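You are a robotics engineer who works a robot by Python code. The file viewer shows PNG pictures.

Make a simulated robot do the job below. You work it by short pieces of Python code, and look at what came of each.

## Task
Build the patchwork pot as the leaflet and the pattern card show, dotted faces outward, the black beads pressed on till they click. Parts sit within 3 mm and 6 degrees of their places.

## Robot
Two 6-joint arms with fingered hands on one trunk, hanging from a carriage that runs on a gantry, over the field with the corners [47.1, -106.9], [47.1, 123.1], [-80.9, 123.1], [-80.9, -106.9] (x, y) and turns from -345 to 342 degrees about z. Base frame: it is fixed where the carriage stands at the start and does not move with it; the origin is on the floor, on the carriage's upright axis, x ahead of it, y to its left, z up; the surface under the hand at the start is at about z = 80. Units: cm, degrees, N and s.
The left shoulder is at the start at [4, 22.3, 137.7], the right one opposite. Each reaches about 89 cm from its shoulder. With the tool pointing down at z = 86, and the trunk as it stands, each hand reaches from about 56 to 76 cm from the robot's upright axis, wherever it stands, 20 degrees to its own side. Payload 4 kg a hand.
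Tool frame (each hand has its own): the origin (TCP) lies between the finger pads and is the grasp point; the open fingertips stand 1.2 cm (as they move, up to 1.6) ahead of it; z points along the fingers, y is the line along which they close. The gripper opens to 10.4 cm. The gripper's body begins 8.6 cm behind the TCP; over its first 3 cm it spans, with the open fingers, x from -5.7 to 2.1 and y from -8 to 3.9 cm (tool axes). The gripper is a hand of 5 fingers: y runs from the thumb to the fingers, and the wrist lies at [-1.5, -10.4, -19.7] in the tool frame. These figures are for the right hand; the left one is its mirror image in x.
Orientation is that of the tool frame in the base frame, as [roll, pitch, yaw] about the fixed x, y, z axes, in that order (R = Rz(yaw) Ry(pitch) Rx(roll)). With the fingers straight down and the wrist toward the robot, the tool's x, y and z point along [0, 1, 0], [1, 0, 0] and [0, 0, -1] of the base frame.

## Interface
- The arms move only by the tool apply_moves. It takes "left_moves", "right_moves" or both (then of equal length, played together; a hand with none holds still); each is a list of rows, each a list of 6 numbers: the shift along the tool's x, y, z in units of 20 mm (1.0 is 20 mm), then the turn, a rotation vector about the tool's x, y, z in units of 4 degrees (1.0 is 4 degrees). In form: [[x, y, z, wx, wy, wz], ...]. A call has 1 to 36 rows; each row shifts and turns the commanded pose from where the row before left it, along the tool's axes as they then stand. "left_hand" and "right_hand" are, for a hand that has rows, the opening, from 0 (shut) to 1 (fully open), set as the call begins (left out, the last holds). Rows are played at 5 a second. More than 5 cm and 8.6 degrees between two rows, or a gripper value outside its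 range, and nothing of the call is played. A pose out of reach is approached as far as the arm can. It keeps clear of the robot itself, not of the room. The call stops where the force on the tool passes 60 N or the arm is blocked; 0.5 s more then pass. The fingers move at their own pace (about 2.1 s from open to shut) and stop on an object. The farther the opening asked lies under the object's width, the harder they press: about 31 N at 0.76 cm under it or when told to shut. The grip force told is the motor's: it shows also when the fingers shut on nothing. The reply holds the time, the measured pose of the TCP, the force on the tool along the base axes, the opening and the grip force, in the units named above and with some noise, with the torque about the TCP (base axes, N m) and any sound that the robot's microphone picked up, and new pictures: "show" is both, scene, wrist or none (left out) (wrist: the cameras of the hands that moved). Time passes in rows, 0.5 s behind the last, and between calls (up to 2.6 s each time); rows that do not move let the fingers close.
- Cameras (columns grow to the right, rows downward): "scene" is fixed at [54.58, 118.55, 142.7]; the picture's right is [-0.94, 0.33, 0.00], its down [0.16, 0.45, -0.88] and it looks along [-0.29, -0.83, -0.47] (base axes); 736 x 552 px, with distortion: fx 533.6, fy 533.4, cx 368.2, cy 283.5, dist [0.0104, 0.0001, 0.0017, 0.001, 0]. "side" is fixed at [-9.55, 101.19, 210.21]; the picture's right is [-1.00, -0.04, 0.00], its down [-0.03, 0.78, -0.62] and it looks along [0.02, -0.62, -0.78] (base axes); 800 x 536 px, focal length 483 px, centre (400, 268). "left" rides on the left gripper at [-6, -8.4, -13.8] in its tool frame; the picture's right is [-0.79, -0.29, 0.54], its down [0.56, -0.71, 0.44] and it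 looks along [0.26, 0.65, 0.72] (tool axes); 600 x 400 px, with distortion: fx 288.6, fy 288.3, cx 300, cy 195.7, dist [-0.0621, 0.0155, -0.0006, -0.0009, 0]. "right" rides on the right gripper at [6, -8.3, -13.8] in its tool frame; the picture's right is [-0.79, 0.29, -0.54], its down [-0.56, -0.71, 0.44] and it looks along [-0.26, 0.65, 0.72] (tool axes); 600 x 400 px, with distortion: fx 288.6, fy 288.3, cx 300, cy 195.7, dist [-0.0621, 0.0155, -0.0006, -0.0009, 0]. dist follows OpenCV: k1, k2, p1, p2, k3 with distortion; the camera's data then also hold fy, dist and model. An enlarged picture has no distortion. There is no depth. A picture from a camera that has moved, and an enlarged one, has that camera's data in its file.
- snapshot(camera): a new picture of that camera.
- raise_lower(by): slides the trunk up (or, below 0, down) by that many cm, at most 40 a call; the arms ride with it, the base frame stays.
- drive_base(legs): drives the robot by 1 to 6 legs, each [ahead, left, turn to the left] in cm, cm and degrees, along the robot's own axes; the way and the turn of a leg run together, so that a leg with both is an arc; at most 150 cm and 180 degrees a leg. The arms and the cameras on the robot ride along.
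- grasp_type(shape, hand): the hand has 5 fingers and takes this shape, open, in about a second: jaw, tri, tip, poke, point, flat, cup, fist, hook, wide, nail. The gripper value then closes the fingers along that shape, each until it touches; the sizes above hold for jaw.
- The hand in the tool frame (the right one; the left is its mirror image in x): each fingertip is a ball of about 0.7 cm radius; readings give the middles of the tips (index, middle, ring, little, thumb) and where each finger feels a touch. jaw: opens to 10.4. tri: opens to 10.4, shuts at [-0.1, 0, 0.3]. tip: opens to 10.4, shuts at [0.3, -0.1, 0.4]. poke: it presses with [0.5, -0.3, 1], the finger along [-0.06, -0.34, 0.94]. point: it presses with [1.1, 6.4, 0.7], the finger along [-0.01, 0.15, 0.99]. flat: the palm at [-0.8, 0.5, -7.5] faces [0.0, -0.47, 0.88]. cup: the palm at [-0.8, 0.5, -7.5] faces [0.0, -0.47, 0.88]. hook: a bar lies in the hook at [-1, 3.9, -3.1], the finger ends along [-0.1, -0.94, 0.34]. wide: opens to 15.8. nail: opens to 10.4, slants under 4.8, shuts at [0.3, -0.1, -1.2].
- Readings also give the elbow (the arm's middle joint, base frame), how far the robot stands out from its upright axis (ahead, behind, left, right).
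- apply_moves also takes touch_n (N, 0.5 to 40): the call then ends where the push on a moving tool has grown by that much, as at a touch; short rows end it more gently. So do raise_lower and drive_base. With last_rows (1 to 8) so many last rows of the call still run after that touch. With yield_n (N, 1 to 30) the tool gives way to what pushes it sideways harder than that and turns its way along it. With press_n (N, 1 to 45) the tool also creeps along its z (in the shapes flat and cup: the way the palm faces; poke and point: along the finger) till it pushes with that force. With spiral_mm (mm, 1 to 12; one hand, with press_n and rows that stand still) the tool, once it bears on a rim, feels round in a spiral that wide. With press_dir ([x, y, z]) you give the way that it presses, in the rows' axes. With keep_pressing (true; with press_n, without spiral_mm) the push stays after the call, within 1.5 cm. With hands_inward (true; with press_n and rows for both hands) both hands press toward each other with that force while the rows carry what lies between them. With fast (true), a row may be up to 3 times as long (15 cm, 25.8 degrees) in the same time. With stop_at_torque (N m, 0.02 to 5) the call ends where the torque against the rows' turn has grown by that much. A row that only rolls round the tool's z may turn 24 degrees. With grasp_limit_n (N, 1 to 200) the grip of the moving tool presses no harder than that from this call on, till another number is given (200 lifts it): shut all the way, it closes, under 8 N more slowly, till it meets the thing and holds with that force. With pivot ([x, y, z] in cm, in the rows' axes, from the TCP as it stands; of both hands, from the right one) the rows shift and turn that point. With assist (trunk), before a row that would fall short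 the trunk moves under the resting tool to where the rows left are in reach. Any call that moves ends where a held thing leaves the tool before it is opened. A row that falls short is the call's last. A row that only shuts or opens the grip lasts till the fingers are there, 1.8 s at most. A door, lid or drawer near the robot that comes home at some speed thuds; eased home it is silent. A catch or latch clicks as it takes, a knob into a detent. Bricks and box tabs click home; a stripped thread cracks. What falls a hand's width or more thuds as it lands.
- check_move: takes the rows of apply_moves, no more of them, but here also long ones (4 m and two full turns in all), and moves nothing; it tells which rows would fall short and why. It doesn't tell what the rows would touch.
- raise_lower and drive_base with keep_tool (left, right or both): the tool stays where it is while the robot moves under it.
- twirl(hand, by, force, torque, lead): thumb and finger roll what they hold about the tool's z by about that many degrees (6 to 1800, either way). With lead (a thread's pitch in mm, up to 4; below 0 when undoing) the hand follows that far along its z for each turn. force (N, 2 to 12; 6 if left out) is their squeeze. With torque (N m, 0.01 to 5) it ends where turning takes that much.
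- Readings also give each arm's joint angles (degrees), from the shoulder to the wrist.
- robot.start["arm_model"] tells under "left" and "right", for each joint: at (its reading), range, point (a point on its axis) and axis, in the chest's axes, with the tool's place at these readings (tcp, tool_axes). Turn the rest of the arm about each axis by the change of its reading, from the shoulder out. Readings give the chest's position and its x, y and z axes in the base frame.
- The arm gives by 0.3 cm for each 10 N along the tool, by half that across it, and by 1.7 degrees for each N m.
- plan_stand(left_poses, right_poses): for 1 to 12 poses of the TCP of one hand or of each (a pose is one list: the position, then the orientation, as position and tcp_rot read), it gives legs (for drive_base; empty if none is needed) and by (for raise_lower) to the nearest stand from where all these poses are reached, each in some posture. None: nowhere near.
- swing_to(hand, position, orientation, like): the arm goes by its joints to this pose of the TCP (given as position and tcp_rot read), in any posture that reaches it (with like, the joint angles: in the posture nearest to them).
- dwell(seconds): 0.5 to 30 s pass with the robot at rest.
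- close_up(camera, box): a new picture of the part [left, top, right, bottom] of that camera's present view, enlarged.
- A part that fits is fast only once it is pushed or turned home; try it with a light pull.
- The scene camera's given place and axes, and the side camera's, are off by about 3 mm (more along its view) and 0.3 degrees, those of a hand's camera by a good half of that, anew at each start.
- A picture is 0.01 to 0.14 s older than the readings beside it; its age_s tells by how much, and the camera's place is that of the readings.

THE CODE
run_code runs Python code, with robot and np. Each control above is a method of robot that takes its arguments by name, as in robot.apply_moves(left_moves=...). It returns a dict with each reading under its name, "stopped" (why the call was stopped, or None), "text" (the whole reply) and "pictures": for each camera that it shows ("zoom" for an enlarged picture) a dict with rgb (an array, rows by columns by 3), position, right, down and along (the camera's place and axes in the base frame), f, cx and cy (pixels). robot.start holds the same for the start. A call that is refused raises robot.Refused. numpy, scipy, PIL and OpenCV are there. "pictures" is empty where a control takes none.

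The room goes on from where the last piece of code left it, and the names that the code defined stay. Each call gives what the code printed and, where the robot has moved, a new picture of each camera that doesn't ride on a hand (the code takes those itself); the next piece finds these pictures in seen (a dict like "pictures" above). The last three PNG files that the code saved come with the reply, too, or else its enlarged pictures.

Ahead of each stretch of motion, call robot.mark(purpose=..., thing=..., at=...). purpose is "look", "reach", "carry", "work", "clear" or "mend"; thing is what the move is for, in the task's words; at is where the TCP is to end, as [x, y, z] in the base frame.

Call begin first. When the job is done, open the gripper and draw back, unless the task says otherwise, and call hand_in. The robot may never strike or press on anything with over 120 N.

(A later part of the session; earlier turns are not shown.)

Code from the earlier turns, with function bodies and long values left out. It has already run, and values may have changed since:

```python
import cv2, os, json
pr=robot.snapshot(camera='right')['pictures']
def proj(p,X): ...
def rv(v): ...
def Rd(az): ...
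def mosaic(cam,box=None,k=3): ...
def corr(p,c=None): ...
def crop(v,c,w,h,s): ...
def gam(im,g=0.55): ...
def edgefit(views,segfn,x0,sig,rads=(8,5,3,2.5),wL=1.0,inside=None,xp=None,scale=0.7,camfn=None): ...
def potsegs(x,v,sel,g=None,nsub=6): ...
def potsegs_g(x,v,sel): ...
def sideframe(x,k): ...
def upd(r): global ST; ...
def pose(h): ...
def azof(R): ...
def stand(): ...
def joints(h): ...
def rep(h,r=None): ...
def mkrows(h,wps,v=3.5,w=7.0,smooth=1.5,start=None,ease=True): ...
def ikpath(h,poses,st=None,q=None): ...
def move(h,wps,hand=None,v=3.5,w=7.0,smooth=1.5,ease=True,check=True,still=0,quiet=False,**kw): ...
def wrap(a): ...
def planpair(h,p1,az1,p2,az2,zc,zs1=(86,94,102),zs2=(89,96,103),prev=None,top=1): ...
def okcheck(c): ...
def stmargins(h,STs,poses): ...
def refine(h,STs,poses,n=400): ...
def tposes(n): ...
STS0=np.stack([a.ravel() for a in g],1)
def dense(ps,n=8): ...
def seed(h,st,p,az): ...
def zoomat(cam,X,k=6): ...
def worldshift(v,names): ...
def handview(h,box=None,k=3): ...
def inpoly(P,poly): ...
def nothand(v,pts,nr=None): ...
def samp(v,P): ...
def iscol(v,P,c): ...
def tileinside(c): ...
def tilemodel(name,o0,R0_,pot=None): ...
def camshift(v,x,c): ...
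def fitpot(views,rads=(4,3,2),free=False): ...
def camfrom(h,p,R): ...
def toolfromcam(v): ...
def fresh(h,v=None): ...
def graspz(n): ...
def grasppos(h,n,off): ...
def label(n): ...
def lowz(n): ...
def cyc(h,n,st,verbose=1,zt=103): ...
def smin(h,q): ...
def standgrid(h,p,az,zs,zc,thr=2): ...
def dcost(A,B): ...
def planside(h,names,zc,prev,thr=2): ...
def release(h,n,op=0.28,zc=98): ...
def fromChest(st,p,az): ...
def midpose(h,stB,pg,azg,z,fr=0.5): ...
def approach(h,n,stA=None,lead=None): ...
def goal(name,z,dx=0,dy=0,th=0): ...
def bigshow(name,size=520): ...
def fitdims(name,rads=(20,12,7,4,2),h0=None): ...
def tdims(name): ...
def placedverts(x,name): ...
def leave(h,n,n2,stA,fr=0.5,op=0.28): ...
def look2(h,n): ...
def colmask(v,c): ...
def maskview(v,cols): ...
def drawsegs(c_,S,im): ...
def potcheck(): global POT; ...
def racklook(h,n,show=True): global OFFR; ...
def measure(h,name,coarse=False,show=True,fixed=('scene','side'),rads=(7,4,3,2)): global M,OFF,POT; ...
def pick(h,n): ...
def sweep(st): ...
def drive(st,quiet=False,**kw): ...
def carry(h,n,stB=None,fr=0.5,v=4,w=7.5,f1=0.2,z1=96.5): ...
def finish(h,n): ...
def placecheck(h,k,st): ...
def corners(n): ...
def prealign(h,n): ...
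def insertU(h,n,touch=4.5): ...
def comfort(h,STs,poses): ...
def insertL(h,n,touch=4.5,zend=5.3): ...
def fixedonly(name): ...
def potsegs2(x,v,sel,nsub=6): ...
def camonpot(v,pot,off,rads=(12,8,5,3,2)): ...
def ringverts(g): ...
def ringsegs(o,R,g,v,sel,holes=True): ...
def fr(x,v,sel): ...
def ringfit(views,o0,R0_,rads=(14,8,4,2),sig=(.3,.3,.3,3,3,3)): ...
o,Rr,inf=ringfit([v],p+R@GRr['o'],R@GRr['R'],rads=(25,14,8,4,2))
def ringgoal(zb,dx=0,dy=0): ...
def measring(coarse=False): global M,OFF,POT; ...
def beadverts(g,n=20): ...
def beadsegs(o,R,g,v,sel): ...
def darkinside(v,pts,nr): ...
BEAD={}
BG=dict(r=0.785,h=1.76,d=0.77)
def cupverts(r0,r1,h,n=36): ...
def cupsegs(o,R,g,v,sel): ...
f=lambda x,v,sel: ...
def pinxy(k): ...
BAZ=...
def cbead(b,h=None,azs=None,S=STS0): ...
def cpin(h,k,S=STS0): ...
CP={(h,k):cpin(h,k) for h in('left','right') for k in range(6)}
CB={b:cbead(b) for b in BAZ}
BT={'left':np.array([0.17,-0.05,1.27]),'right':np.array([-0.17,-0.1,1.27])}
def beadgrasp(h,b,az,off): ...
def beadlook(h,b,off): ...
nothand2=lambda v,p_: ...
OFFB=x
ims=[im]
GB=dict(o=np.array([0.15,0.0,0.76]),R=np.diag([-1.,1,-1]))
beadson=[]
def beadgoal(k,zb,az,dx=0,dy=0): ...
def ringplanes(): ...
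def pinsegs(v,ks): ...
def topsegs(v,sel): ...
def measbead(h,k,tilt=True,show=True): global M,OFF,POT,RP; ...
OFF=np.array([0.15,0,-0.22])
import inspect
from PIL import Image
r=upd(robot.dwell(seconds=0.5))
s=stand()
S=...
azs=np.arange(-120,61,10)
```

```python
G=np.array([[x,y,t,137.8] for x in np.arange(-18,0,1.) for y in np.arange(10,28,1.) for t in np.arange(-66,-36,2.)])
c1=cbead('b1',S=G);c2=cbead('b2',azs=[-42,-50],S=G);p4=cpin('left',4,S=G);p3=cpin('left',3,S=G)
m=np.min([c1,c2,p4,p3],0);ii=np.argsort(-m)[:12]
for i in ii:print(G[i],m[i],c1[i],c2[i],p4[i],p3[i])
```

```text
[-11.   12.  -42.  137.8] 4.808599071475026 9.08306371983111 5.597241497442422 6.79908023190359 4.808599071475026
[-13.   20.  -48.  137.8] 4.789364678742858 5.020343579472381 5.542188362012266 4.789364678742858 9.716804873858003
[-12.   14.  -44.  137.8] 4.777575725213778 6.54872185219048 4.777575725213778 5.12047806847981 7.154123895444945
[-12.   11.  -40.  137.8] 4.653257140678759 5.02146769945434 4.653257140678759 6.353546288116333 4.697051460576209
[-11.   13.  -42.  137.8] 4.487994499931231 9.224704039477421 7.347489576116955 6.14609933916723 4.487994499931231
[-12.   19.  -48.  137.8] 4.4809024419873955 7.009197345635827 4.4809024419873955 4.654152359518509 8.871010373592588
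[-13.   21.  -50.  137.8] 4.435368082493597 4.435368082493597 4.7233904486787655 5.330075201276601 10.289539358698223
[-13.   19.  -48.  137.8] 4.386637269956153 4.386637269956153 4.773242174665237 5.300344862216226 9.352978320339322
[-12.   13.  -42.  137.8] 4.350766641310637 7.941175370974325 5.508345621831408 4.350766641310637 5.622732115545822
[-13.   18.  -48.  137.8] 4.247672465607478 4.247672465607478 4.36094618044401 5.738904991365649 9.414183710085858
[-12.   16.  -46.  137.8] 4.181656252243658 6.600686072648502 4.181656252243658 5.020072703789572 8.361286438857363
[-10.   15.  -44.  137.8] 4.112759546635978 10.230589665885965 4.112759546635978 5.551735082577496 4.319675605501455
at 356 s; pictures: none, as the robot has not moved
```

```python
print(STS0.min(0),STS0.max(0),STS0.shape,CB.keys(),CP.keys())
def best(bs,h='left',n=4,pins=range(5)):
    cp=np.sort(np.array([CP[(h,k)] for k in pins]),0)[::-1][len(bs)-1]
    m=np.min([CB[b] for b in bs]+[cp],0);ii=np.argsort(-m)[:n]
    for i in ii:print(bs,STS0[i],round(m[i],1),[round(CP[(h,k)][i],1) for k in range(5)])
for bs in(['b1','b2'],['b2','b3'],['b3','b4'],['b2','b4'],['b2','b3','b4'],['b3'],['b4']):best(bs)
```

```text
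[ -32.    -70.   -120.    137.76] [ 24.    70.   120.   137.76] (100891, 4) dict_keys(['b1', 'b2', 'b3', 'b4', 'b5', 'b6']) dict_keys([('left', 0), ('left', 1), ('left', 2), ('left', 3), ('left', 4), ('left', 5), ('right', 0), ('right', 1), ('right', 2), ('right', 3), ('right', 4), ('right', 5)])
['b1', 'b2'] [ -6.    34.   -55.   137.76] 9.4 [np.float64(-9.6), np.float64(9.4), np.float64(9.6), np.float64(-0.6), np.float64(-15.0)]
['b1', 'b2'] [ -8.     8.   -35.   137.76] 9.1 [np.float64(10.3), np.float64(9.1), np.float64(2.4), np.float64(-3.2), np.float64(0.1)]
['b1', 'b2'] [-10.    26.   -50.   137.76] 8.9 [np.float64(-1.2), np.float64(11.3), np.float64(9.8), np.float64(5.5), np.float64(-5.4)]
['b1', 'b2'] [ -8.    28.   -50.   137.76] 8.8 [np.float64(-2.6), np.float64(11.1), np.float64(8.8), np.float64(1.9), np.float64(-7.6)]
['b2', 'b3'] [-12.    22.   -35.   137.76] -2.1 [np.float64(-15.0), np.float64(-0.1), np.float64(-0.4), np.float64(-8.1), np.float64(-14.3)]
['b2', 'b3'] [-10.    18.   -30.   137.76] -2.9 [np.float64(-9.7), np.float64(-0.4), np.float64(-2.9), np.float64(-12.0), np.float64(-15.0)]
['b2', 'b3'] [-12.    28.   -40.   137.76] -3.4 [np.float64(-15.0), np.float64(-3.3), np.float64(-3.4), np.float64(-10.7), np.float64(-15.0)]
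['b2', 'b3'] [-12.    24.   -35.   137.76] -3.5 [np.float64(-15.0), np.float64(-1.6), np.float64(-1.9), np.float64(-11.2), np.float64(-15.0)]
['b3', 'b4'] [ -2.   -26.     5.   137.76] -2.2 [np.float64(-1.7), np.float64(0.5), np.float64(-5.3), np.float64(-14.4), np.float64(-15.0)]
['b3', 'b4'] [ -8.   -18.     0.   137.76] -2.6 [np.float64(-2.6), np.float64(1.2), np.float64(-5.9), np.float64(-13.6), np.float64(-14.1)]
['b3', 'b4'] [ -2.   -24.     5.   137.76] -3.1 [np.float64(-3.1), np.float64(-0.8), np.float64(-7.2), np.float64(-15.0), np.float64(-15.0)]
['b3', 'b4'] [-12.   -12.    -5.   137.76] -3.2 [np.float64(-4.8), np.float64(1.9), np.float64(-3.2), np.float64(-10.6), np.float64(-15.0)]
['b2', 'b4'] [ -8.    32.   -40.   137.76] -7.4 [np.float64(-15.0), np.float64(-6.2), np.float64(-7.4), np.float64(-15.0), np.float64(-15.0)]
['b2', 'b4'] [  0.    56.   -80.   137.76] -7.9 [np.float64(-15.0), np.float64(-7.3), np.float64(-4.0), np.float64(-14.3), np.float64(-15.0)]
['b2', 'b4'] [-10.    28.   -35.   137.76] -7.9 [np.float64(-15.0), np.float64(-7.7), np.float64(-7.9), np.float64(-15.0), np.float64(-15.0)]
['b2', 'b4'] [ -6.    36.   -45.   137.76] -8.2 [np.float64(-15.0), np.float64(-6.4), np.float64(-8.2), np.float64(-14.5), np.float64(-15.0)]
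['b2', 'b3', 'b4'] [-10.    32.   -45.   137.76] -11.0 [np.float64(-14.7), np.float64(-2.8), np.float64(-2.1), np.float64(-10.0), np.float64(-15.0)]
['b2', 'b3', 'b4'] [-10.    28.   -40.   137.76] -11.6 [np.float64(-15.0), np.float64(0.6), np.float64(-1.6), np.float64(-11.4), np.float64(-14.8)]
['b2', 'b3', 'b4'] [-14.    28.   -40.   137.76] -11.7 [np.float64(-15.0), np.float64(-7.9), np.float64(-2.3), np.float64(-10.7), np.float64(-15.0)]
['b2', 'b3', 'b4'] [ -8.    20.   -30.   137.76] -11.8 [np.float64(-11.1), np.float64(-2.1), np.float64(-5.7), np.float64(-15.0), np.float64(-15.0)]
['b3'] [-14.     6.   -25.   137.76] 6.3 [np.float64(-1.1), np.float64(7.4), np.float64(2.2), np.float64(-3.0), np.float64(-6.8)]
['b3'] [-18.    12.   -30.   137.76] 6.0 [np.float64(-14.1), np.float64(5.1), np.float64(6.0), np.float64(-1.4), np.float64(-10.7)]
['b3'] [-18.    10.   -30.   137.76] 5.6 [np.float64(-12.7), np.float64(6.6), np.float64(7.5), np.float64(0.4), np.float64(-7.3)]
['b3'] [  8.   -36.     5.   137.76] 5.0 [np.float64(3.0), np.float64(5.4), np.float64(-1.8), np.float64(-9.3), np.float64(-12.3)]
['b4'] [-24.    -8.   -15.   137.76] 6.2 [np.float64(-14.3), np.float64(-0.5), np.float64(8.0), np.float64(2.8), np.float64(-6.2)]
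['b4'] [-20.   -12.   -10.   137.76] 6.0 [np.float64(-10.1), np.float64(4.8), np.float64(6.5), np.float64(0.4), np.float64(-5.2)]
['b4'] [-28.    -2.   -20.   137.76] 6.0 [np.float64(-15.0), np.float64(-12.4), np.float64(6.0), np.float64(0.4), np.float64(-15.0)]
['b4'] [-22.    -4.   -15.   137.76] 5.0 [np.float64(-15.0), np.float64(0.3), np.float64(5.0), np.float64(-1.7), np.float64(-11.4)]
at 356 s; pictures: none, as the robot has not moved
```

```python
h='left';beadson.append(5)
BT['left'][2]=0.92;BT['right'][2]=1.05
stB=[-11,12.3,-42.5];az=-32
pg=beadgrasp(h,'b1',az,OFFB)
p,R=pose(h)
(pm,Rm),(pm2,Rm2)=midpose(h,stB,pg,az,100.5,0.45)
print(pm,azof(Rm),pm2)
robot.mark(purpose='clear',thing='black bead',at=[float(x) for x in p+[0,0,4]])
r=upd(robot.apply_moves(left_moves=[[0.]*6]*2,left_hand=0.28));rep(h,r)
robot.mark(purpose='reach',thing='black bead',at=[float(x) for x in pg])
move(h,[(p+[0,0,2.0],R,1.2),(p+[0,0,5.2],R,2.5),(pm,Rm)])
drive(stB)
print(pose(h))
ims=[zoomat(c,np.r_[pinxy(5),95],6) for c in('scene','side')]
Image.fromarray(np.hstack([cv2.resize(gam(v['rgb'],.7),(600,500)) for v in ims])).save('a.png')
```

```text
Traceback (most recent call last):
  File "code110", line 8, in <module>
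    print(pm,azof(Rm),pm2)
             ~~~~^^^^
  File "code20", line 13, in azof
    def azof(R): return np.degrees(np.arctan2(R[1,1],R[0,1]))
                                              ~^^^^^
IndexError: invalid index to scalar variable.
at 356 s; pictures: none, as the robot has not moved
```

```python
print(pm,Rm,pm2,Rm2,beadson)
robot.mark(purpose='clear',thing='black bead',at=[float(x) for x in p+[0,0,4]])
r=upd(robot.apply_moves(left_moves=[[0.]*6]*2,left_hand=0.28));rep(h,r)
robot.mark(purpose='reach',thing='black bead',at=[float(x) for x in pg])
move(h,[(p+[0,0,2.0],R,1.2),(p+[0,0,5.2],R,2.5),(pm,Rd(Rm))])
drive(stB)
print(pose(h))
ims=[zoomat(c,np.r_[pinxy(5),95],6) for c in('scene','side')]
Image.fromarray(np.hstack([cv2.resize(gam(v['rgb'],.7),(600,500)) for v in ims])).save('a.png')
```

```text
[ 58.5   -8.04 100.5 ] -50.39537047787581 [ 57.5    0.68 100.5 ] -49.99537047787581 [5]
left t 357.5 p [ 51.62 -21.15  94.75] az -65.2 tilt [-1.7  0.6] F [0.0, -0.8, 0.1] T [0.02, 0.02, 0.0] w 2.95 gf 0.0 stand [ -9.91   4.06 -42.9  137.82] stopped: None
    {'left_mean force': [-0.32, 0.16, -0.11], 'right_mean force': [-0.08, -0.01, -0.12], "left joints allow a turn about the tool's z of": [80.0, -130.0]}
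left t 359.9 p [ 58.48  -8.   100.57] az -50.4 tilt [-0.3 -0.1] F [-0.1, 0.2, 0.0] T [0.01, -0.02, 0.03] w 2.97 gf 0.0 stand [ -9.9    4.07 -42.9  137.82] stopped: None
    {"left joints allow a turn about the tool's z of": [100.0, -150.0]}
drive -> [-10.73  12.09 -42.8  137.7 ] None 361.3
(array([ 57.58,   0.35, 100.4 ]), array([[ 0.77,  0.64,  0.  ],
       [ 0.64, -0.77, -0.  ],
       [ 0.  ,  0.  , -1.  ]]))
at 361 s; pictures: scene, side, a.png
```

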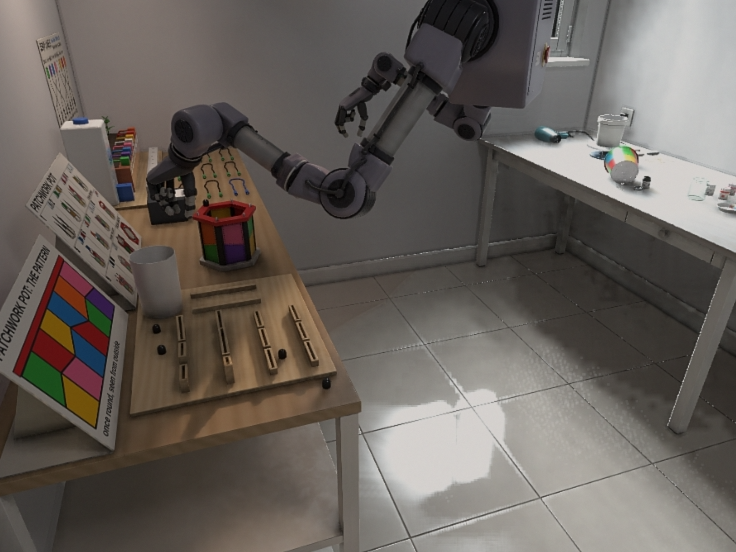

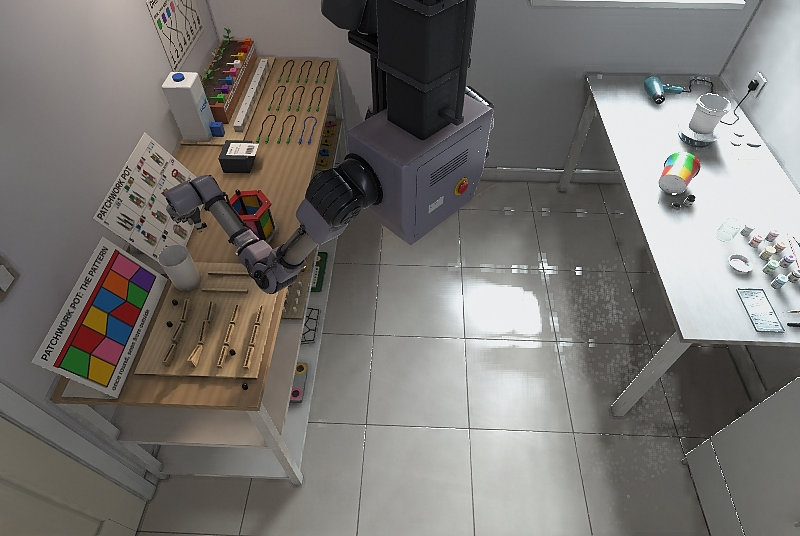

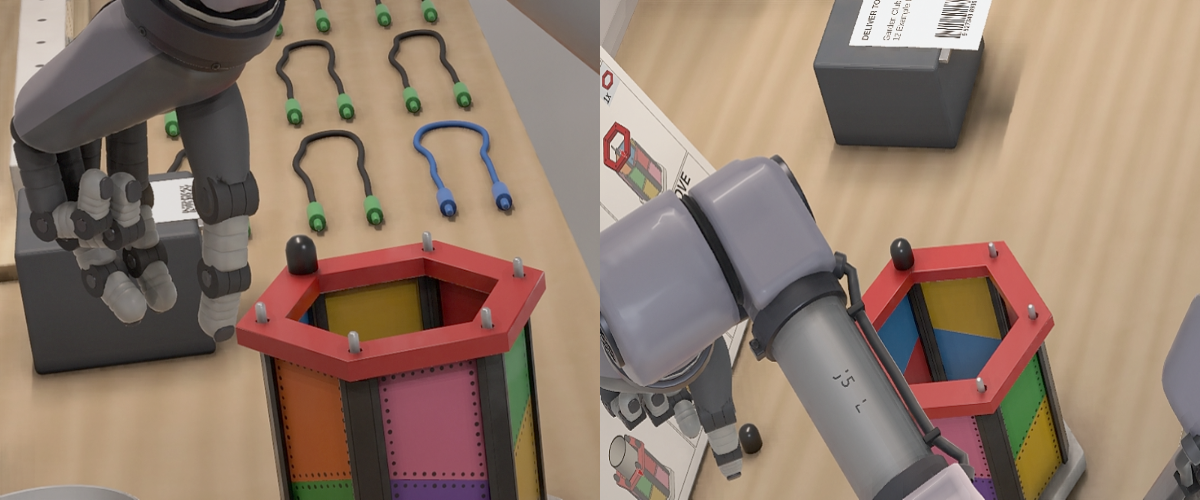

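```python
R=Rd(az);xt=R[:,0]
move(h,[(np.r_[pg[:2]+xt[:2]*1.0-[1.0,0],100.0],R),(np.r_[pg[:2]+xt[:2]*.8,93],R),(pg+[0,0,5]+xt*.1,R,2.5),(pg+[0,0,2.6],R,1.2)])
x,im=beadlook(h,'b1',OFFB)
v=zoomat('scene',BEAD['b1']+[0,0,5],4);v2=zoomat('side',BEAD['b1']+[0,0,5],6)
Image.fromarray(np.hstack([im,cv2.resize(gam(v['rgb'],.7),(586,440)),cv2.resize(gam(v2['rgb'],.7),(656,440))])).save('a.png')
```

```text
left t 364.6 p [65.77 16.69 84.72] az -32.0 tilt [ 0.1 -0.2] F [-0.9, -0.4, 0.4] T [0.03, -0.01, 0.01] w 2.97 gf 0.0 stand [-10.73  12.1  -42.8  137.7 ] stopped: None
    {"left joints allow a turn about the tool's z of": [40.0, -100.0]}
bead offset [ 0.08 -0.02 -0.25] [45] [46] in tool [ 0.29 -0.13  3.27]
at 365 s; pictures: scene, side, a.png
```

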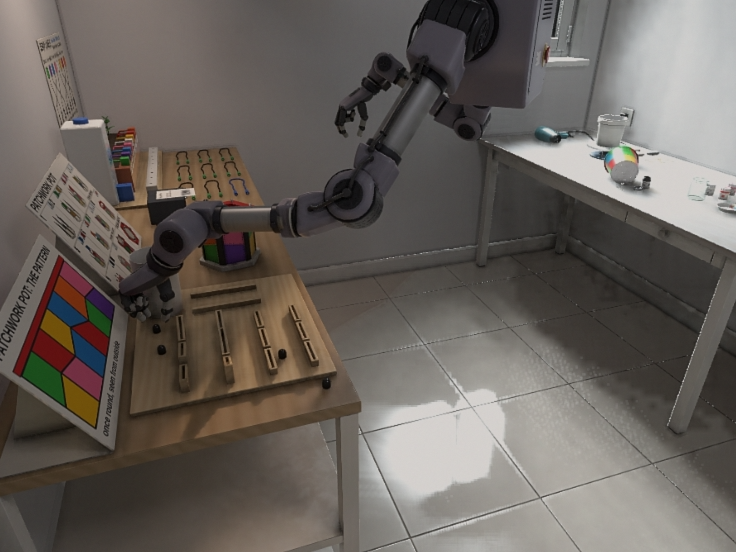

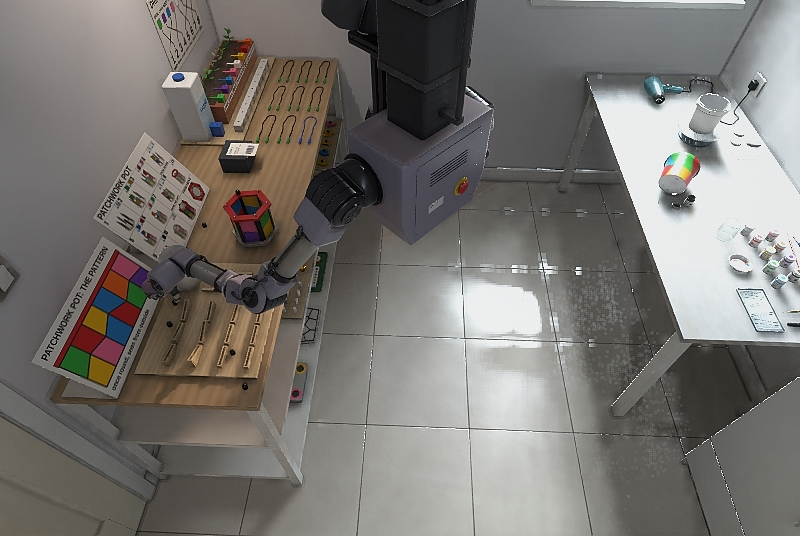

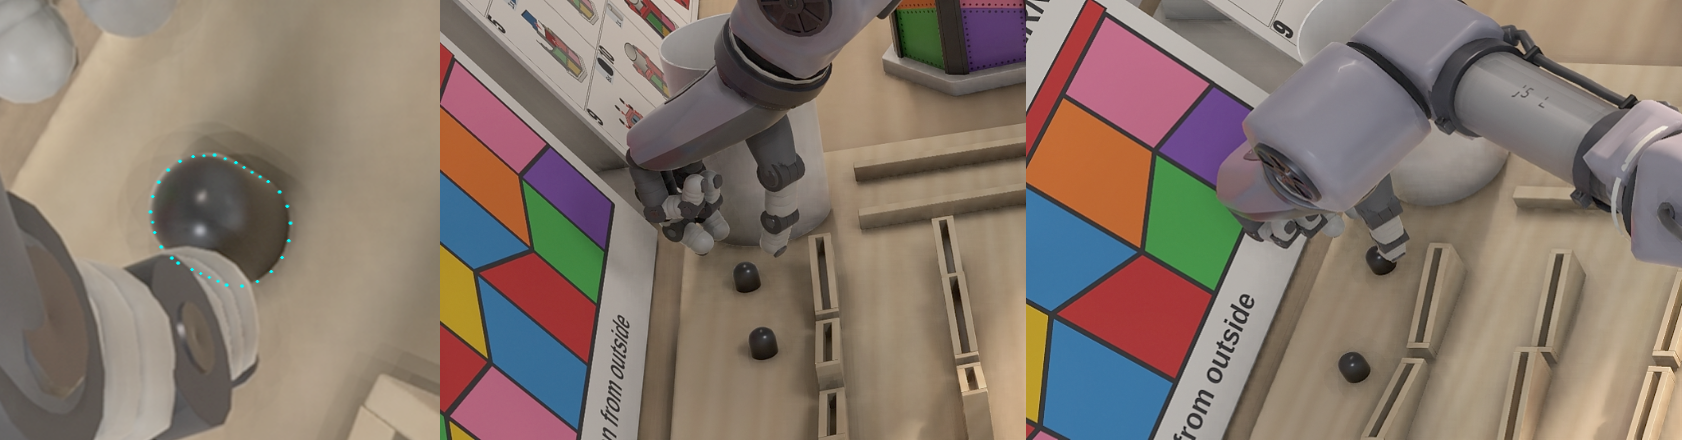

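```python
def beadtake(h,b,az,x):
    global GB,OFFB
    OFFB=x.copy();pg=beadgrasp(h,b,az,x);R=Rd(az)
    move(h,[(pg+[0,0,.9],R,1.0),(pg,R,.6)],smooth=1.0,quiet=True)
    r=upd(robot.apply_moves(**{h+'_moves':[[0.]*6]*4,h+'_hand':0.0},grasp_limit_n=20));rep(h,r);print(r[h+'_touch'],r[h+'_fingertips'])
    GB=dict(o=np.array([0.12 if h=='left' else -0.12,0,BT[h][2]]),R=np.diag([-1.,1,-1]))
    hv=mosaic(h,[280,220,400,360] if h=='left' else [200,220,320,360],3)
    v=zoomat('scene',BEAD[b]+[0,0,1],6);v2=zoomat('side',BEAD[b]+[0,0,1],6)
    Image.fromarray(np.hstack([cv2.resize(gam(hv['rgb'],.6),(377,440)),cv2.resize(gam(v['rgb'],.7),(586,440)),cv2.resize(gam(v2['rgb'],.7),(656,440))])).save('a.png')
beadtake(h,'b1',az,x)
s=stand();azs=np.arange(-120,-20,5)
for k in(4,3):print(k,dict(zip(azs.tolist(),np.round([comfort('left',s[None],[((*pinxy(k),z),a) for z in(95,100)])[0] for a in azs],1).tolist())))
```

```text
left t 367.9 p [65.83 16.81 82.6 ] az -31.8 tilt [-0.3  0.3] F [-1.8, 1.0, 4.3] T [0.0, -0.02, 0.02] w 0.76 gf 20.0 stand [-10.72  12.1  -42.8  137.7 ] stopped: None
    {'left_mean force': [-0.18, 0.05, 0.68], 'left_touch': [[-0.07, 0.29, 0.35], [0.8, 0.93, 0.52], None, None, [0.14, -0.51, 0.37]], 'right_mean force': [0.04, 0.03, 0.03], "left joints allow a turn about the tool's z of": [30.0, -90.0]}
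[[-0.07, 0.29, 0.35], [0.8, 0.93, 0.52], None, None, [0.14, -0.51, 0.37]] [[-0.62, 0.29, 0.08], [1.02, 1.22, 0.46], [2.77, -0.71, -6.23], [4.18, -0.86, -6.82], [-0.07, -0.92, 0.18]]
4 {-120: -0.9, -115: 3.6, -110: 6.3, -105: 7.5, -100: 7.3, -95: 6.6, -90: 5.7, -85: 4.7, -80: 3.6, -75: 2.4, -70: 1.2, -65: 0.0, -60: -1.3, -55: -2.6, -50: -3.8, -45: -4.9, -40: -6.2, -35: -7.4, -30: -8.6, -25: -9.8}
3 {-120: 0.5, -115: 2.1, -110: 3.5, -105: 4.5, -100: 5.0, -95: 5.1, -90: 4.6, -85: 3.6, -80: 2.3, -75: 0.9, -70: -0.8, -65: -2.6, -60: -4.2, -55: -5.7, -50: -7.3, -45: -9.1, -40: -10.5, -35: -11.7, -30: -12.6, -25: -13.4}
at 368 s; pictures: scene, side, a.png
```

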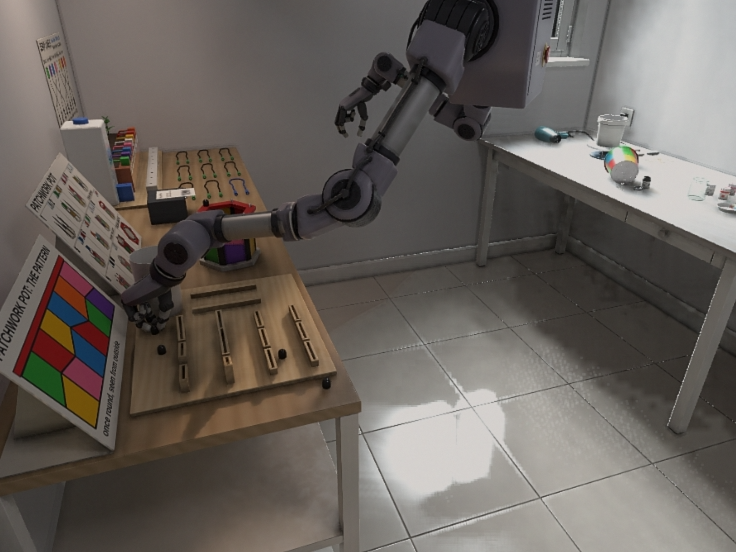

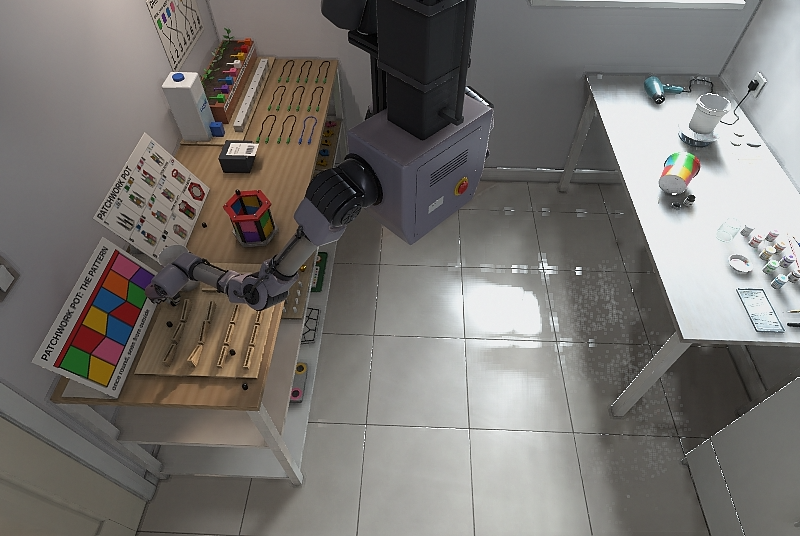

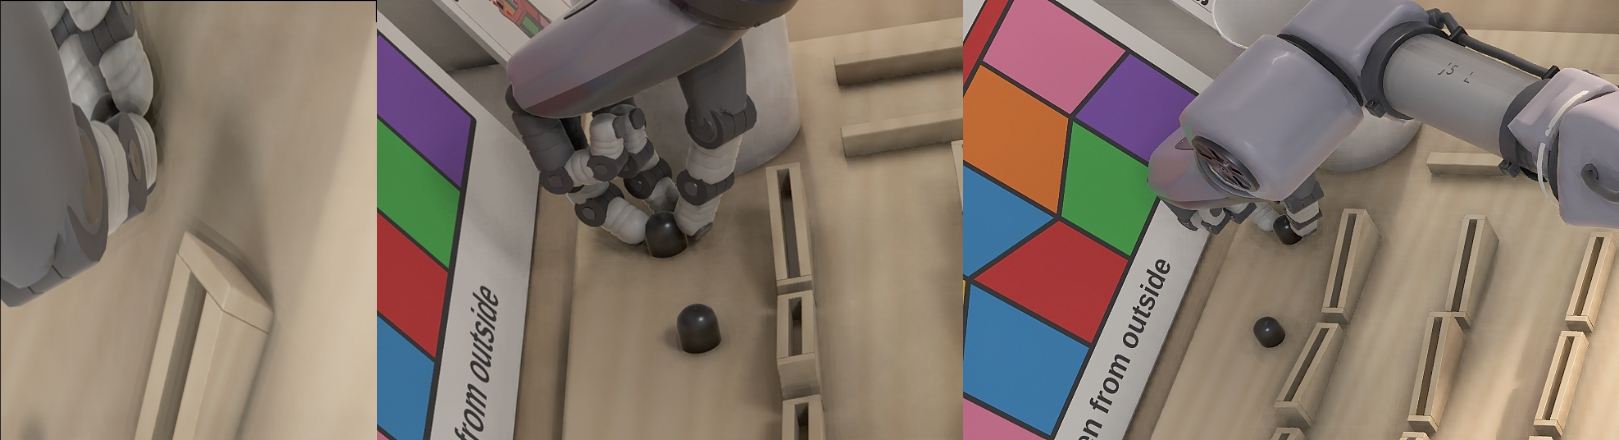

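```python
r=upd(robot.dwell(seconds=1.0));print(r[h+'_touch'],r[h+'_fingertips'],r[h+'_mean force'],r[h+'_position'],r[h+'_grip_width'])
v=zoomat('scene',BEAD['b1']+[0,0,1],6);v2=zoomat('side',BEAD['b1']+[0,0,1],6)
fv=[corr(v),corr(v2)]
p,R=pose(h)
x0=np.r_[R[:,0]*.55,0,0]
pf=lambda x:(BEAD['b1']+x[:3],rv(np.radians([x[3],x[4],0])))
f=lambda x,vv,sel:beadsegs(*pf(x),BG,vv,sel)
x,inf=edgefit(fv,f,x0,[.3,.3,.05,4,4],rads=(8,5,3,2),inside=darkinside);print(x,inf,R.T@(pf(x)[0]-p))
ims=[]
for v in fv:
    cen=pf(x)[0]+[0,0,.8];w=v['f']*7/np.linalg.norm(v['position']-cen);c_=crop(v,proj(v,cen)[0],w,w,560/w)
    ims.append(drawsegs(c_,f(x,v,None)[0],cv2.resize(gam(c_['rgb'],.6),(560,560))))
Image.fromarray(np.hstack(ims)).save('a.png')
```

```text
[ 95,  76,  55],
        [ 95,  76,  54]],

       [[155,  68,  93],
        [154,  67,  92],
        [154,  67,  92],
        ...,
        [ 96,  76,  55],
        [ 96,  77,  56],
        [ 97,  78,  56]]], shape=(550, 736, 3), dtype=uint8), 'cam': 'scene', '_lab': array([[[30.32,  1.41,  7.38],
        [30.44,  1.28,  7.3 ],
        [30.47,  1.01,  7.21],
        ...,
        [42.12,  7.1 , 17.  ],
        [42.04,  6.98, 17.25],
        [42.  ,  6.97, 17.38]],

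       [[30.31,  1.42,  7.21],
        [30.39,  1.3 ,  7.16],
        [30.34,  1.12,  7.01],
        ...,
        [42.21,  7.08, 17.16],
        [42.15,  6.98, 17.41],
        [42.1 ,  6.94, 17.51]],

       [[30.3 ,  1.4 ,  6.94],
        [30.34,  1.27,  6.94],
        [30.23,  1.18,  6.79],
        ...,
        [42.19,  7.07, 17.33],
        [41.98,  6.98, 17.46],
        [41.82,  6.89, 17.5 ]],

       ...,

       [[41.09, 38.51,  3.01],
        [41.07, 38.56,  2.92],
        [41.06, 38.7 ,  2.72],
        ...,
        [33.96,  4.77, 15.31],
        [33.95,  4.63, 15.44],
        [33.91,  4.57, 15.54]],

       [[41.15, 38.58,  3.07],
        [41.09, 38.63,  3.01],
        [41.07, 38.76,  2.85],
        ...,
        [33.81,  4.8 , 15.44],
        [33.85,  4.71, 15.55],
        [33.88,  4.66, 15.67]],

       [[41.08, 38.71,  3.18],
        [40.99, 38.74,  3.14],
        [40.97, 38.82,  3.04],
        ...,
        [33.78,  4.84, 15.5 ],
        [33.85,  4.74, 15.6 ],
        [33.93,  4.66, 15.73]]], shape=(550, 736, 3), dtype=float32)}, array([[ 30,  10],
       [ 10,   8],
       [  8,   7],
       [  7,   6],
       [  6,   5],
       [  5,   4],
       [  4,   3],
       [  3,   1],
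       [  1,  20],
       [ 20,  60],
       [ 60,  99],
       [ 99, 118],
       [118, 116],
       [116, 114],
       [114,  93],
       [ 93,  72],
       [ 72,  51],
       [ 51,  30]], dtype=int32), array([ 0,  0,  0,  0,  0,  1,  1,  1,  2,  2,  2,  3,  3,  3,  4,  4,  4,  5,  5,  5,  6,  6,  6,  7,  7,  7,  8,  8,  8,  9,  9,  9, 10, 10, 10, 11, 11, 11,
       12, 12, 12, 13, 13, 13, 14, 14, 15, 15, 15, 16, 16, 16, 17, 17, 17]), array([[381.64, 285.65],
       [382.41, 289.73],
       [382.99, 293.84],
       [385.02, 301.89],
       [386.28, 305.86],
       [386.54, 309.35],
       [385.08, 311.96],
       [383.13, 314.26],
       [381.18, 315.8 ],
       [379.38, 316.96],
       [377.51, 318.01],
       [375.6 , 319.14],
       [373.39, 320.21],
       [371.14, 321.15],
       [368.78, 321.93],
       [366.29, 322.61],
       [363.79, 323.24],
       [361.29, 323.59],
       [358.8 , 323.8 ],
       [356.31, 324.16],
       [353.94, 324.16],
       [351.73, 323.68],
       [349.49, 323.46],
       [346.91, 322.98],
       [343.84, 321.9 ],
       [341.1 , 320.16],
       [340.61, 317.01],
       [335.74, 297.2 ],
       [333.66, 293.49],
       [333.63, 289.85],
       [334.35, 286.54],
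       [334.62, 283.17],
       [335.63, 280.58],
       [336.9 , 278.14],
       [338.16, 275.7 ],
       [339.61, 273.81],
       [341.42, 271.97],
       [343.27, 270.19],
       [345.04, 268.48],
       [347.06, 267.41],
       [349.22, 266.6 ],
       [351.51, 265.85],
       [354.02, 265.55],
       [356.61, 265.7 ],
       [358.76, 266.44],
       [361.13, 266.52],
       [365.8 , 266.98],
       [367.74, 269.55],
       [371.28, 268.63],
       [373.43, 270.5 ],
       [375.32, 272.72],
       [377.59, 274.56],
       [378.97, 276.92],
       [381.41, 279.06],
       [379.17, 282.93]])), ({'position': array([ -9.48, 101.25, 209.93]), 'right': array([-1.  , -0.04,  0.  ]), 'down': array([-0.03,  0.78, -0.62]), 'along': array([ 0.02, -0.62, -0.78]), 'f': 2883.9, 'cx': 1749.3, 'cy': 68.0, 'age_s': 0.103, 'rgb': array([[[166, 160, 153],
        [166, 160, 154],
        [165, 160, 154],
        ...,
        [112,  89,  68],
        [110,  87,  67],
        [111,  89,  69]],

       [[165, 159, 153],
        [165, 160, 154],
        [165, 159, 153],
        ...,
        [112,  89,  68],
        [110,  87,  67],
        [110,  88,  67]],

       [[164, 159, 153],
        [165, 160, 155],
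        [164, 159, 153],
        ...,
        [111,  88,  67],
        [111,  88,  68],
        [109,  87,  66]],

       ...,

       [[163,  74, 102],
        [164,  74, 102],
        [163,  73, 102],
        ...,
        [217, 184, 145],
        [218, 183, 144],
        [215, 181, 141]],

       [[163,  74, 102],
        [165,  74, 103],
        [163,  73, 102],
        ...,
        [217, 183, 144],
        [216, 182, 142],
        [214, 180, 140]],

       [[164,  74, 102],
        [165,  74, 103],
        [164,  73, 102],
        ...,
        [218, 184, 145],
        [215, 182, 142],
        [212, 179, 138]]], shape=(536, 800, 3), dtype=uint8), 'cam': 'side', '_lab': array([[[66.02,  0.94,  3.97],
        [66.03,  0.91,  3.88],
        [65.99,  0.85,  3.81],
        ...,
        [39.22,  6.11, 15.67],
        [38.96,  6.21, 15.34],
        [38.93,  6.11, 15.25]],

       [[65.95,  0.91,  3.82],
        [65.96,  0.89,  3.77],
        [65.9 ,  0.86,  3.78],
        ...,
        [39.18,  6.13, 15.69],
        [38.94,  6.2 , 15.38],
        [38.87,  6.09, 15.33]],

       [[65.86,  0.9 ,  3.55],
        [65.85,  0.92,  3.55],
        [65.77,  0.91,  3.66],
        ...,
        [39.11,  6.1 , 15.7 ],
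        [38.98,  6.16, 15.39],
        [38.89,  6.06, 15.38]],

       ...,

       [[43.73, 39.9 ,  2.  ],
        [43.74, 40.06,  1.92],
        [43.62, 40.23,  1.7 ],
        ...,
        [76.43,  6.44, 24.31],
        [76.15,  6.64, 24.6 ],
        [75.82,  6.7 , 24.77]],

       [[43.79, 40.15,  1.82],
        [43.78, 40.3 ,  1.76],
        [43.67, 40.37,  1.62],
        ...,
        [76.34,  6.52, 24.36],
        [76.  ,  6.54, 24.68],
        [75.68,  6.52, 24.84]],

       [[43.83, 40.26,  1.81],
        [43.81, 40.4 ,  1.74],
        [43.72, 40.47,  1.64],
        ...,
        [76.36,  6.57, 24.37],
        [75.91,  6.43, 24.72],
        [75.54,  6.36, 24.91]]], shape=(536, 800, 3), dtype=float32)}, array([[ 5,  3],
       [ 3, 22],
       [22, 61],
       [61, 79],
       [79, 97],
       [97, 95],
       [95, 54],
       [54, 33],
       [33, 12],
       [12, 10],
       [10,  8],
       [ 8,  6],
       [ 6,  5]], dtype=int32), array([ 0,  0,  0,  1,  1,  1,  1,  2,  2,  2,  3,  3,  3,  4,  4,  4,  5,  5,  5,  6,  6,  7,  7,  7,  8,  9, 10, 10, 10, 11, 11, 11, 12, 12, 12]), array([[393.  , 298.91],
       [390.37, 298.35],
       [387.89, 297.35],
       [385.75, 294.85],
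       [383.57, 291.45],
       [381.5 , 287.99],
       [379.37, 284.56],
       [377.77, 281.8 ],
       [376.89, 279.19],
       [376.29, 276.53],
       [376.42, 273.79],
       [377.42, 271.68],
       [378.65, 269.67],
       [380.25, 267.69],
       [382.39, 265.99],
       [384.73, 264.53],
       [386.84, 263.67],
       [389.03, 262.97],
       [391.33, 262.77],
       [393.47, 263.22],
       [398.95, 262.26],
       [401.06, 263.81],
       [402.86, 264.83],
       [404.72, 265.78],
       [407.77, 267.68],
       [413.56, 286.44],
       [412.67, 288.71],
       [410.98, 291.2 ],
       [408.95, 293.41],
       [406.54, 295.26],
       [403.61, 296.83],
       [400.52, 298.04],
       [398.21, 298.48],
       [396.63, 298.61],
       [395.08, 298.96]]))], 'r': [array([ 0.51,  0.6 ,  0.9 ,  0.6 ,  0.2 , -0.46, -0.58, -0.13,  0.3 ,  0.31,  0.45,  0.32,  0.17,  0.16,  0.15,  0.08,  0.06,  0.13,  0.14,  0.01,  0.03,
        0.33,  0.36,  0.03, -0.41, -0.12,  1.41,  1.17, -0.02,  0.24,  0.58,  0.46,  0.72,  0.68,  0.61,  0.58,  0.34,  0.18, -0.27, -0.32, -0.07, -0.09,
        0.01,  0.57,  1.37,  1.15,  0.63,  2.16, -0.16,  0.17,  0.42,  0.13,  0.27, -1.27,  2.16]), array([-0.14, -0.46, -0.32,  0.16,  0.21,  0.4 ,  0.51,  0.15, -0.32, -0.51, -0.66, -0.56, -0.2 , -0.14, -0.11,  0.24,  0.44,  0.21,  0.48,  0.96, -0.95,
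       -0.26, -0.49, -0.81, -1.91,  0.17,  0.14, -0.11,  0.08,  0.07, -0.15,  0.05,  0.37,  0.38,  0.18])]} [ 0.73 -0.07  1.26]
at 369 s; pictures: scene, side, a.png
```

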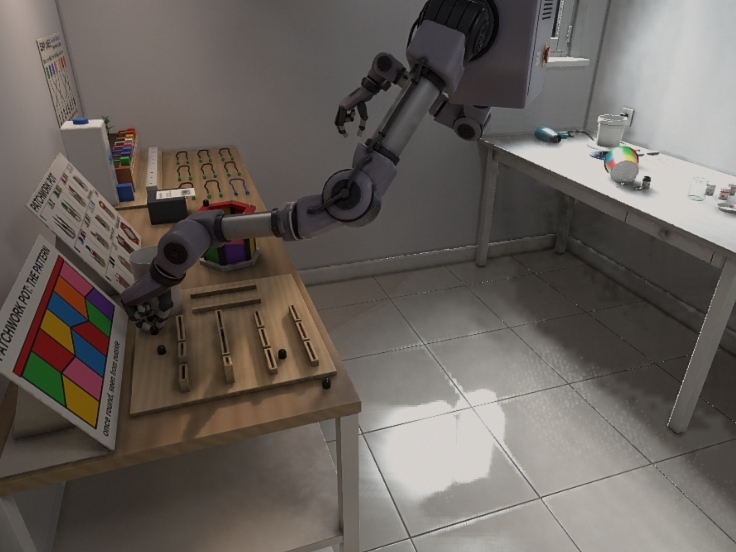

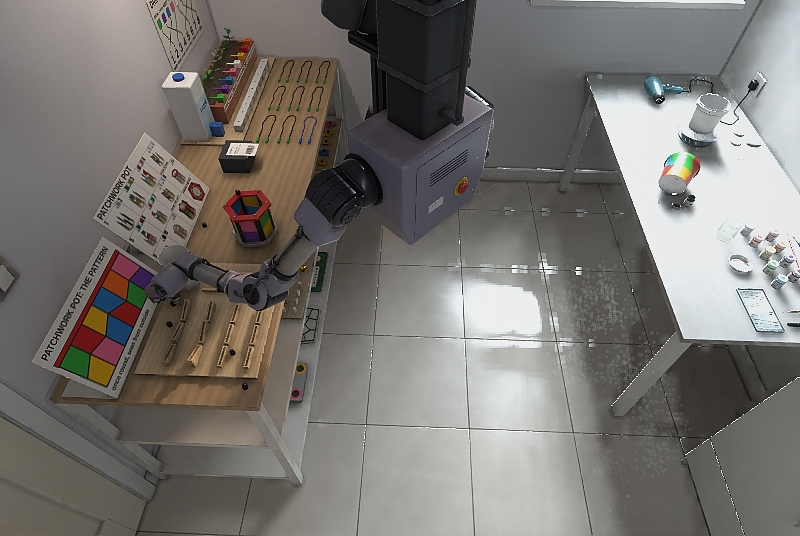

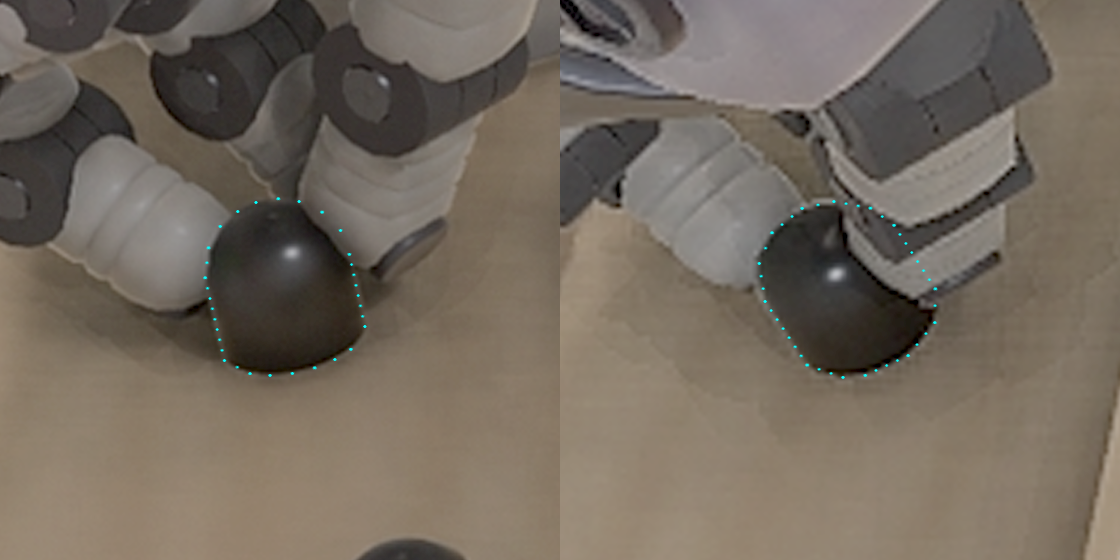

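```python
print(r[h+'_touch'],r[h+'_fingertips'],r[h+'_mean force'],r[h+'_position'],r[h+'_grip_width'])
print(x,inf['inl'],inf['sd'])
```

```text
[None, [0.86, 0.79, 0.54], None, None, [0.05, -0.25, 0.14]] [[-0.61, -0.04, 0.08], [0.99, 1.22, 0.45], [2.66, -0.47, -6.48], [4.29, -0.77, -6.99], [-0.14, -0.75, 0.12]] [-0.97, -0.42, 3.92] [65.86, 16.77, 82.65] 0.56
[ 0.44  0.4  -0.01  0.95  0.05] [50, 34] [0.03 0.04 0.02 2.48 1.86]
at 369 s; pictures: none, as the robot has not moved
```

```python
robot.mark(purpose='mend',thing='black bead',at=[float(a) for a in BEAD['b1']+[.4,.3,1.0]])
r=upd(robot.apply_moves(left_moves=[[0.]*6]*3,left_hand=0.28));rep(h,r);print(r[h+'_touch'],r[h+'_fingertips'])
pr,Rr=pose(h)
fv=[corr(zoomat(c,BEAD['b1']+[0,0,1],6)) for c in('scene','side')]
x,inf=edgefit(fv,f,np.r_[x[:3],0,0],[.3,.3,.05,.01,.01],rads=(8,5,3,2),inside=darkinside);print(x,inf['inl'],'in reading tool',Rr.T@(pf(x)[0]-pr))
BEAD['b1']=BEAD['b1']+[x[0],x[1],0]
x,im=beadlook(h,'b1',OFFB);p,R=pose(h);print('fresh-reading in tool',R.T@(p-pr))
ims=[im]
for v in fv:
    cen=BEAD['b1']+[0,0,.8];w=v['f']*7/np.linalg.norm(v['position']-cen);c_=crop(v,proj(v,cen)[0],w,w,440/w)
    ims.append(cv2.resize(gam(c_['rgb'],.6),(440,440)))
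Image.fromarray(np.hstack(ims)).save('a.png')
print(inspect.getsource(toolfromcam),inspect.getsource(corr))
```

```text
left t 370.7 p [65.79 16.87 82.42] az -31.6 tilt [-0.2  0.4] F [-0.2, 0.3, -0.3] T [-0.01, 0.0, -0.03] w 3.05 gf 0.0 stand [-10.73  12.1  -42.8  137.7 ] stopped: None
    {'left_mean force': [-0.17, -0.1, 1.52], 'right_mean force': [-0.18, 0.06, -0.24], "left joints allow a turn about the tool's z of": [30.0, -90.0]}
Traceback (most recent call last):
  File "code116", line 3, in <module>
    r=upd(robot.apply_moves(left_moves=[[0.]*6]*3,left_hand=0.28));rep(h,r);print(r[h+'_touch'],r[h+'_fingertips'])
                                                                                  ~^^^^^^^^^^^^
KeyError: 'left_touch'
at 371 s; pictures: scene, side
```

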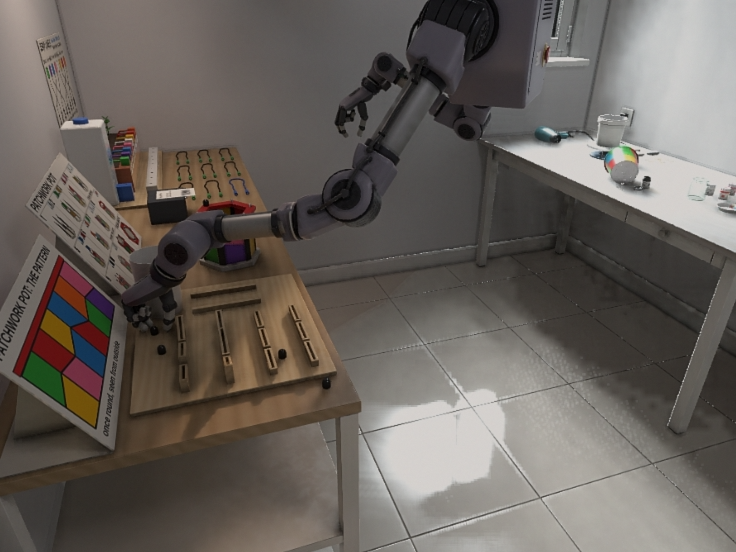

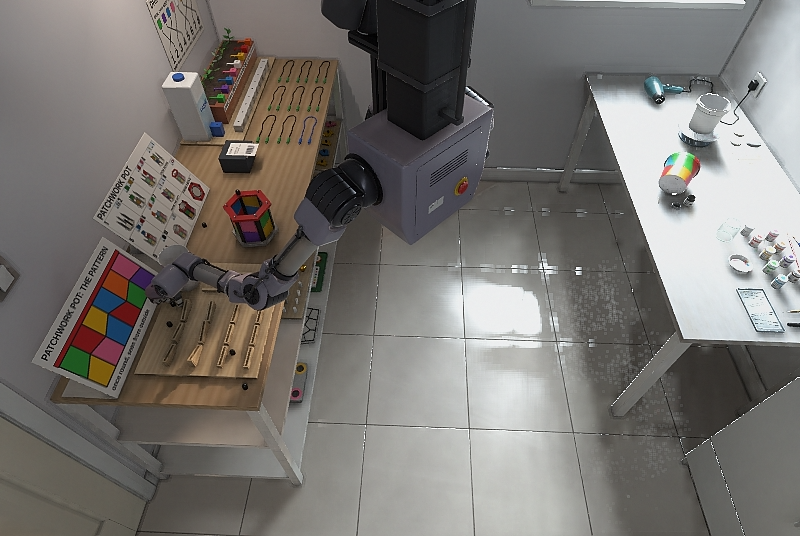

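```python
print(r[h+'_fingertips'])
pr,Rr=pose(h)
fv=[corr(zoomat(c,BEAD['b1']+[0,0,1],6)) for c in('scene','side')]
x,inf=edgefit(fv,f,np.r_[x[:3],0,0],[.3,.3,.05,.01,.01],rads=(8,5,3,2),inside=darkinside);print(x,inf['inl'],'in reading tool',Rr.T@(pf(x)[0]-pr))
BEAD['b1']=BEAD['b1']+[x[0],x[1],0]
x,im=beadlook(h,'b1',OFFB);p,R=pose(h);print('fresh-reading in tool',R.T@(p-pr))
ims=[im]
for v in fv:
    cen=BEAD['b1']+[0,0,.8];w=v['f']*7/np.linalg.norm(v['position']-cen);c_=crop(v,proj(v,cen)[0],w,w,440/w)
    ims.append(cv2.resize(gam(c_['rgb'],.6),(440,440)))
Image.fromarray(np.hstack(ims)).save('a.png')
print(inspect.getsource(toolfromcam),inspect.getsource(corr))
```

```text
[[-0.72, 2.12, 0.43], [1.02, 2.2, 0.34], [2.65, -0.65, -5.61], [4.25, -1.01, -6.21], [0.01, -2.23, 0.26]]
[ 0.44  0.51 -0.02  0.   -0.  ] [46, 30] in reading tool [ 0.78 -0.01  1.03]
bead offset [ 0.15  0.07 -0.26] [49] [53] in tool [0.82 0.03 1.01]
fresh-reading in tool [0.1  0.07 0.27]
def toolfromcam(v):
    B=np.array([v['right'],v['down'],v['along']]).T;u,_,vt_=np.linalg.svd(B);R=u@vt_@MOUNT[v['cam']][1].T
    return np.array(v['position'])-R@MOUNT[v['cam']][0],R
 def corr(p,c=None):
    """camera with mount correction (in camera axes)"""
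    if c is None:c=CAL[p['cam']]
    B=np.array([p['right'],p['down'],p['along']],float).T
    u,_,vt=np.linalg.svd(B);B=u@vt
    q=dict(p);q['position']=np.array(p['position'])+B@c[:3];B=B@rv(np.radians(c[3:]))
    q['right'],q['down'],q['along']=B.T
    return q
at 371 s; pictures: a.png
```

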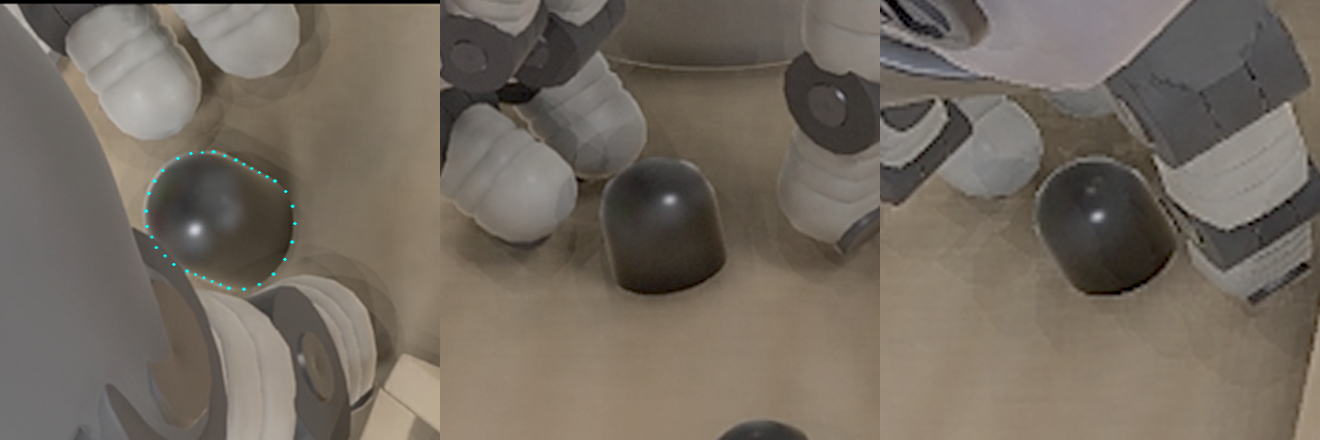

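```python
BT['left']=np.array([0.02,0.0,0.83]);BT['right']=np.array([-0.02,0.0,0.83])
def beadtake(h,b,az,x,direct=False,F=12):
    global GB,OFFB
    OFFB=x.copy();pg=beadgrasp(h,b,az,x);R=Rd(az)
    r=move(h,[(pg,R,.5)] if direct else [(pg+[0,0,.9],R,1.0),(pg,R,.6)],smooth=1.0,quiet=True);print(r[h+'_position'],r[h+'_force'],r.get(h+'_touch'))
    r=upd(robot.apply_moves(**{h+'_moves':[[0.]*6]*4,h+'_hand':0.0},grasp_limit_n=F));rep(h,r);print(r[h+'_fingertips'])
    GB=dict(o=BT[h].copy(),R=np.diag([-1.,1,-1]))
    hv=mosaic(h,[280,220,400,360] if h=='left' else [200,220,320,360],3)
    ims=[cv2.resize(gam(hv['rgb'],.6),(377,440))]
    for c in('scene','side'):
        v=corr(zoomat(c,BEAD[b]+[0,0,1],6));cen=BEAD[b]+[0,0,.8];w=v['f']*7/np.linalg.norm(v['position']-cen);ims.append(cv2.resize(gam(crop(v,proj(v,cen)[0],w,w,440/w)['rgb'],.6),(440,440)))
    Image.fromarray(np.hstack(ims)).save('a.png')
beadtake(h,'b1',az,x,direct=True)
```

```text
[66.45, 17.58, 82.13] [-0.5, -0.7, -0.5] None
left t 373.9 p [66.43 17.58 82.12] az -32.1 tilt [-0.2  0.3] F [-0.5, -0.3, -0.2] T [0.02, 0.0, -0.01] w 0.77 gf 11.4 stand [-10.73  12.1  -42.8  137.7 ] stopped: None
    {'left_mean force': [-0.11, -0.12, 0.19], 'left_touch': [[-0.29, 0.52, 0.33], [0.73, 0.51, 0.35], None, None, [-0.02, -0.83, 0.27]], 'right_mean force': [-0.1, 0.13, 0.25], "left joints allow a turn about the tool's z of": [30.0, -90.0]}
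[[-0.55, 0.81, 0.41], [0.94, 0.96, 0.32], [2.64, -0.73, -6.16], [4.2, -0.96, -6.64], [0.0, -1.35, 0.21]]
at 374 s; pictures: scene, side, a.png
```

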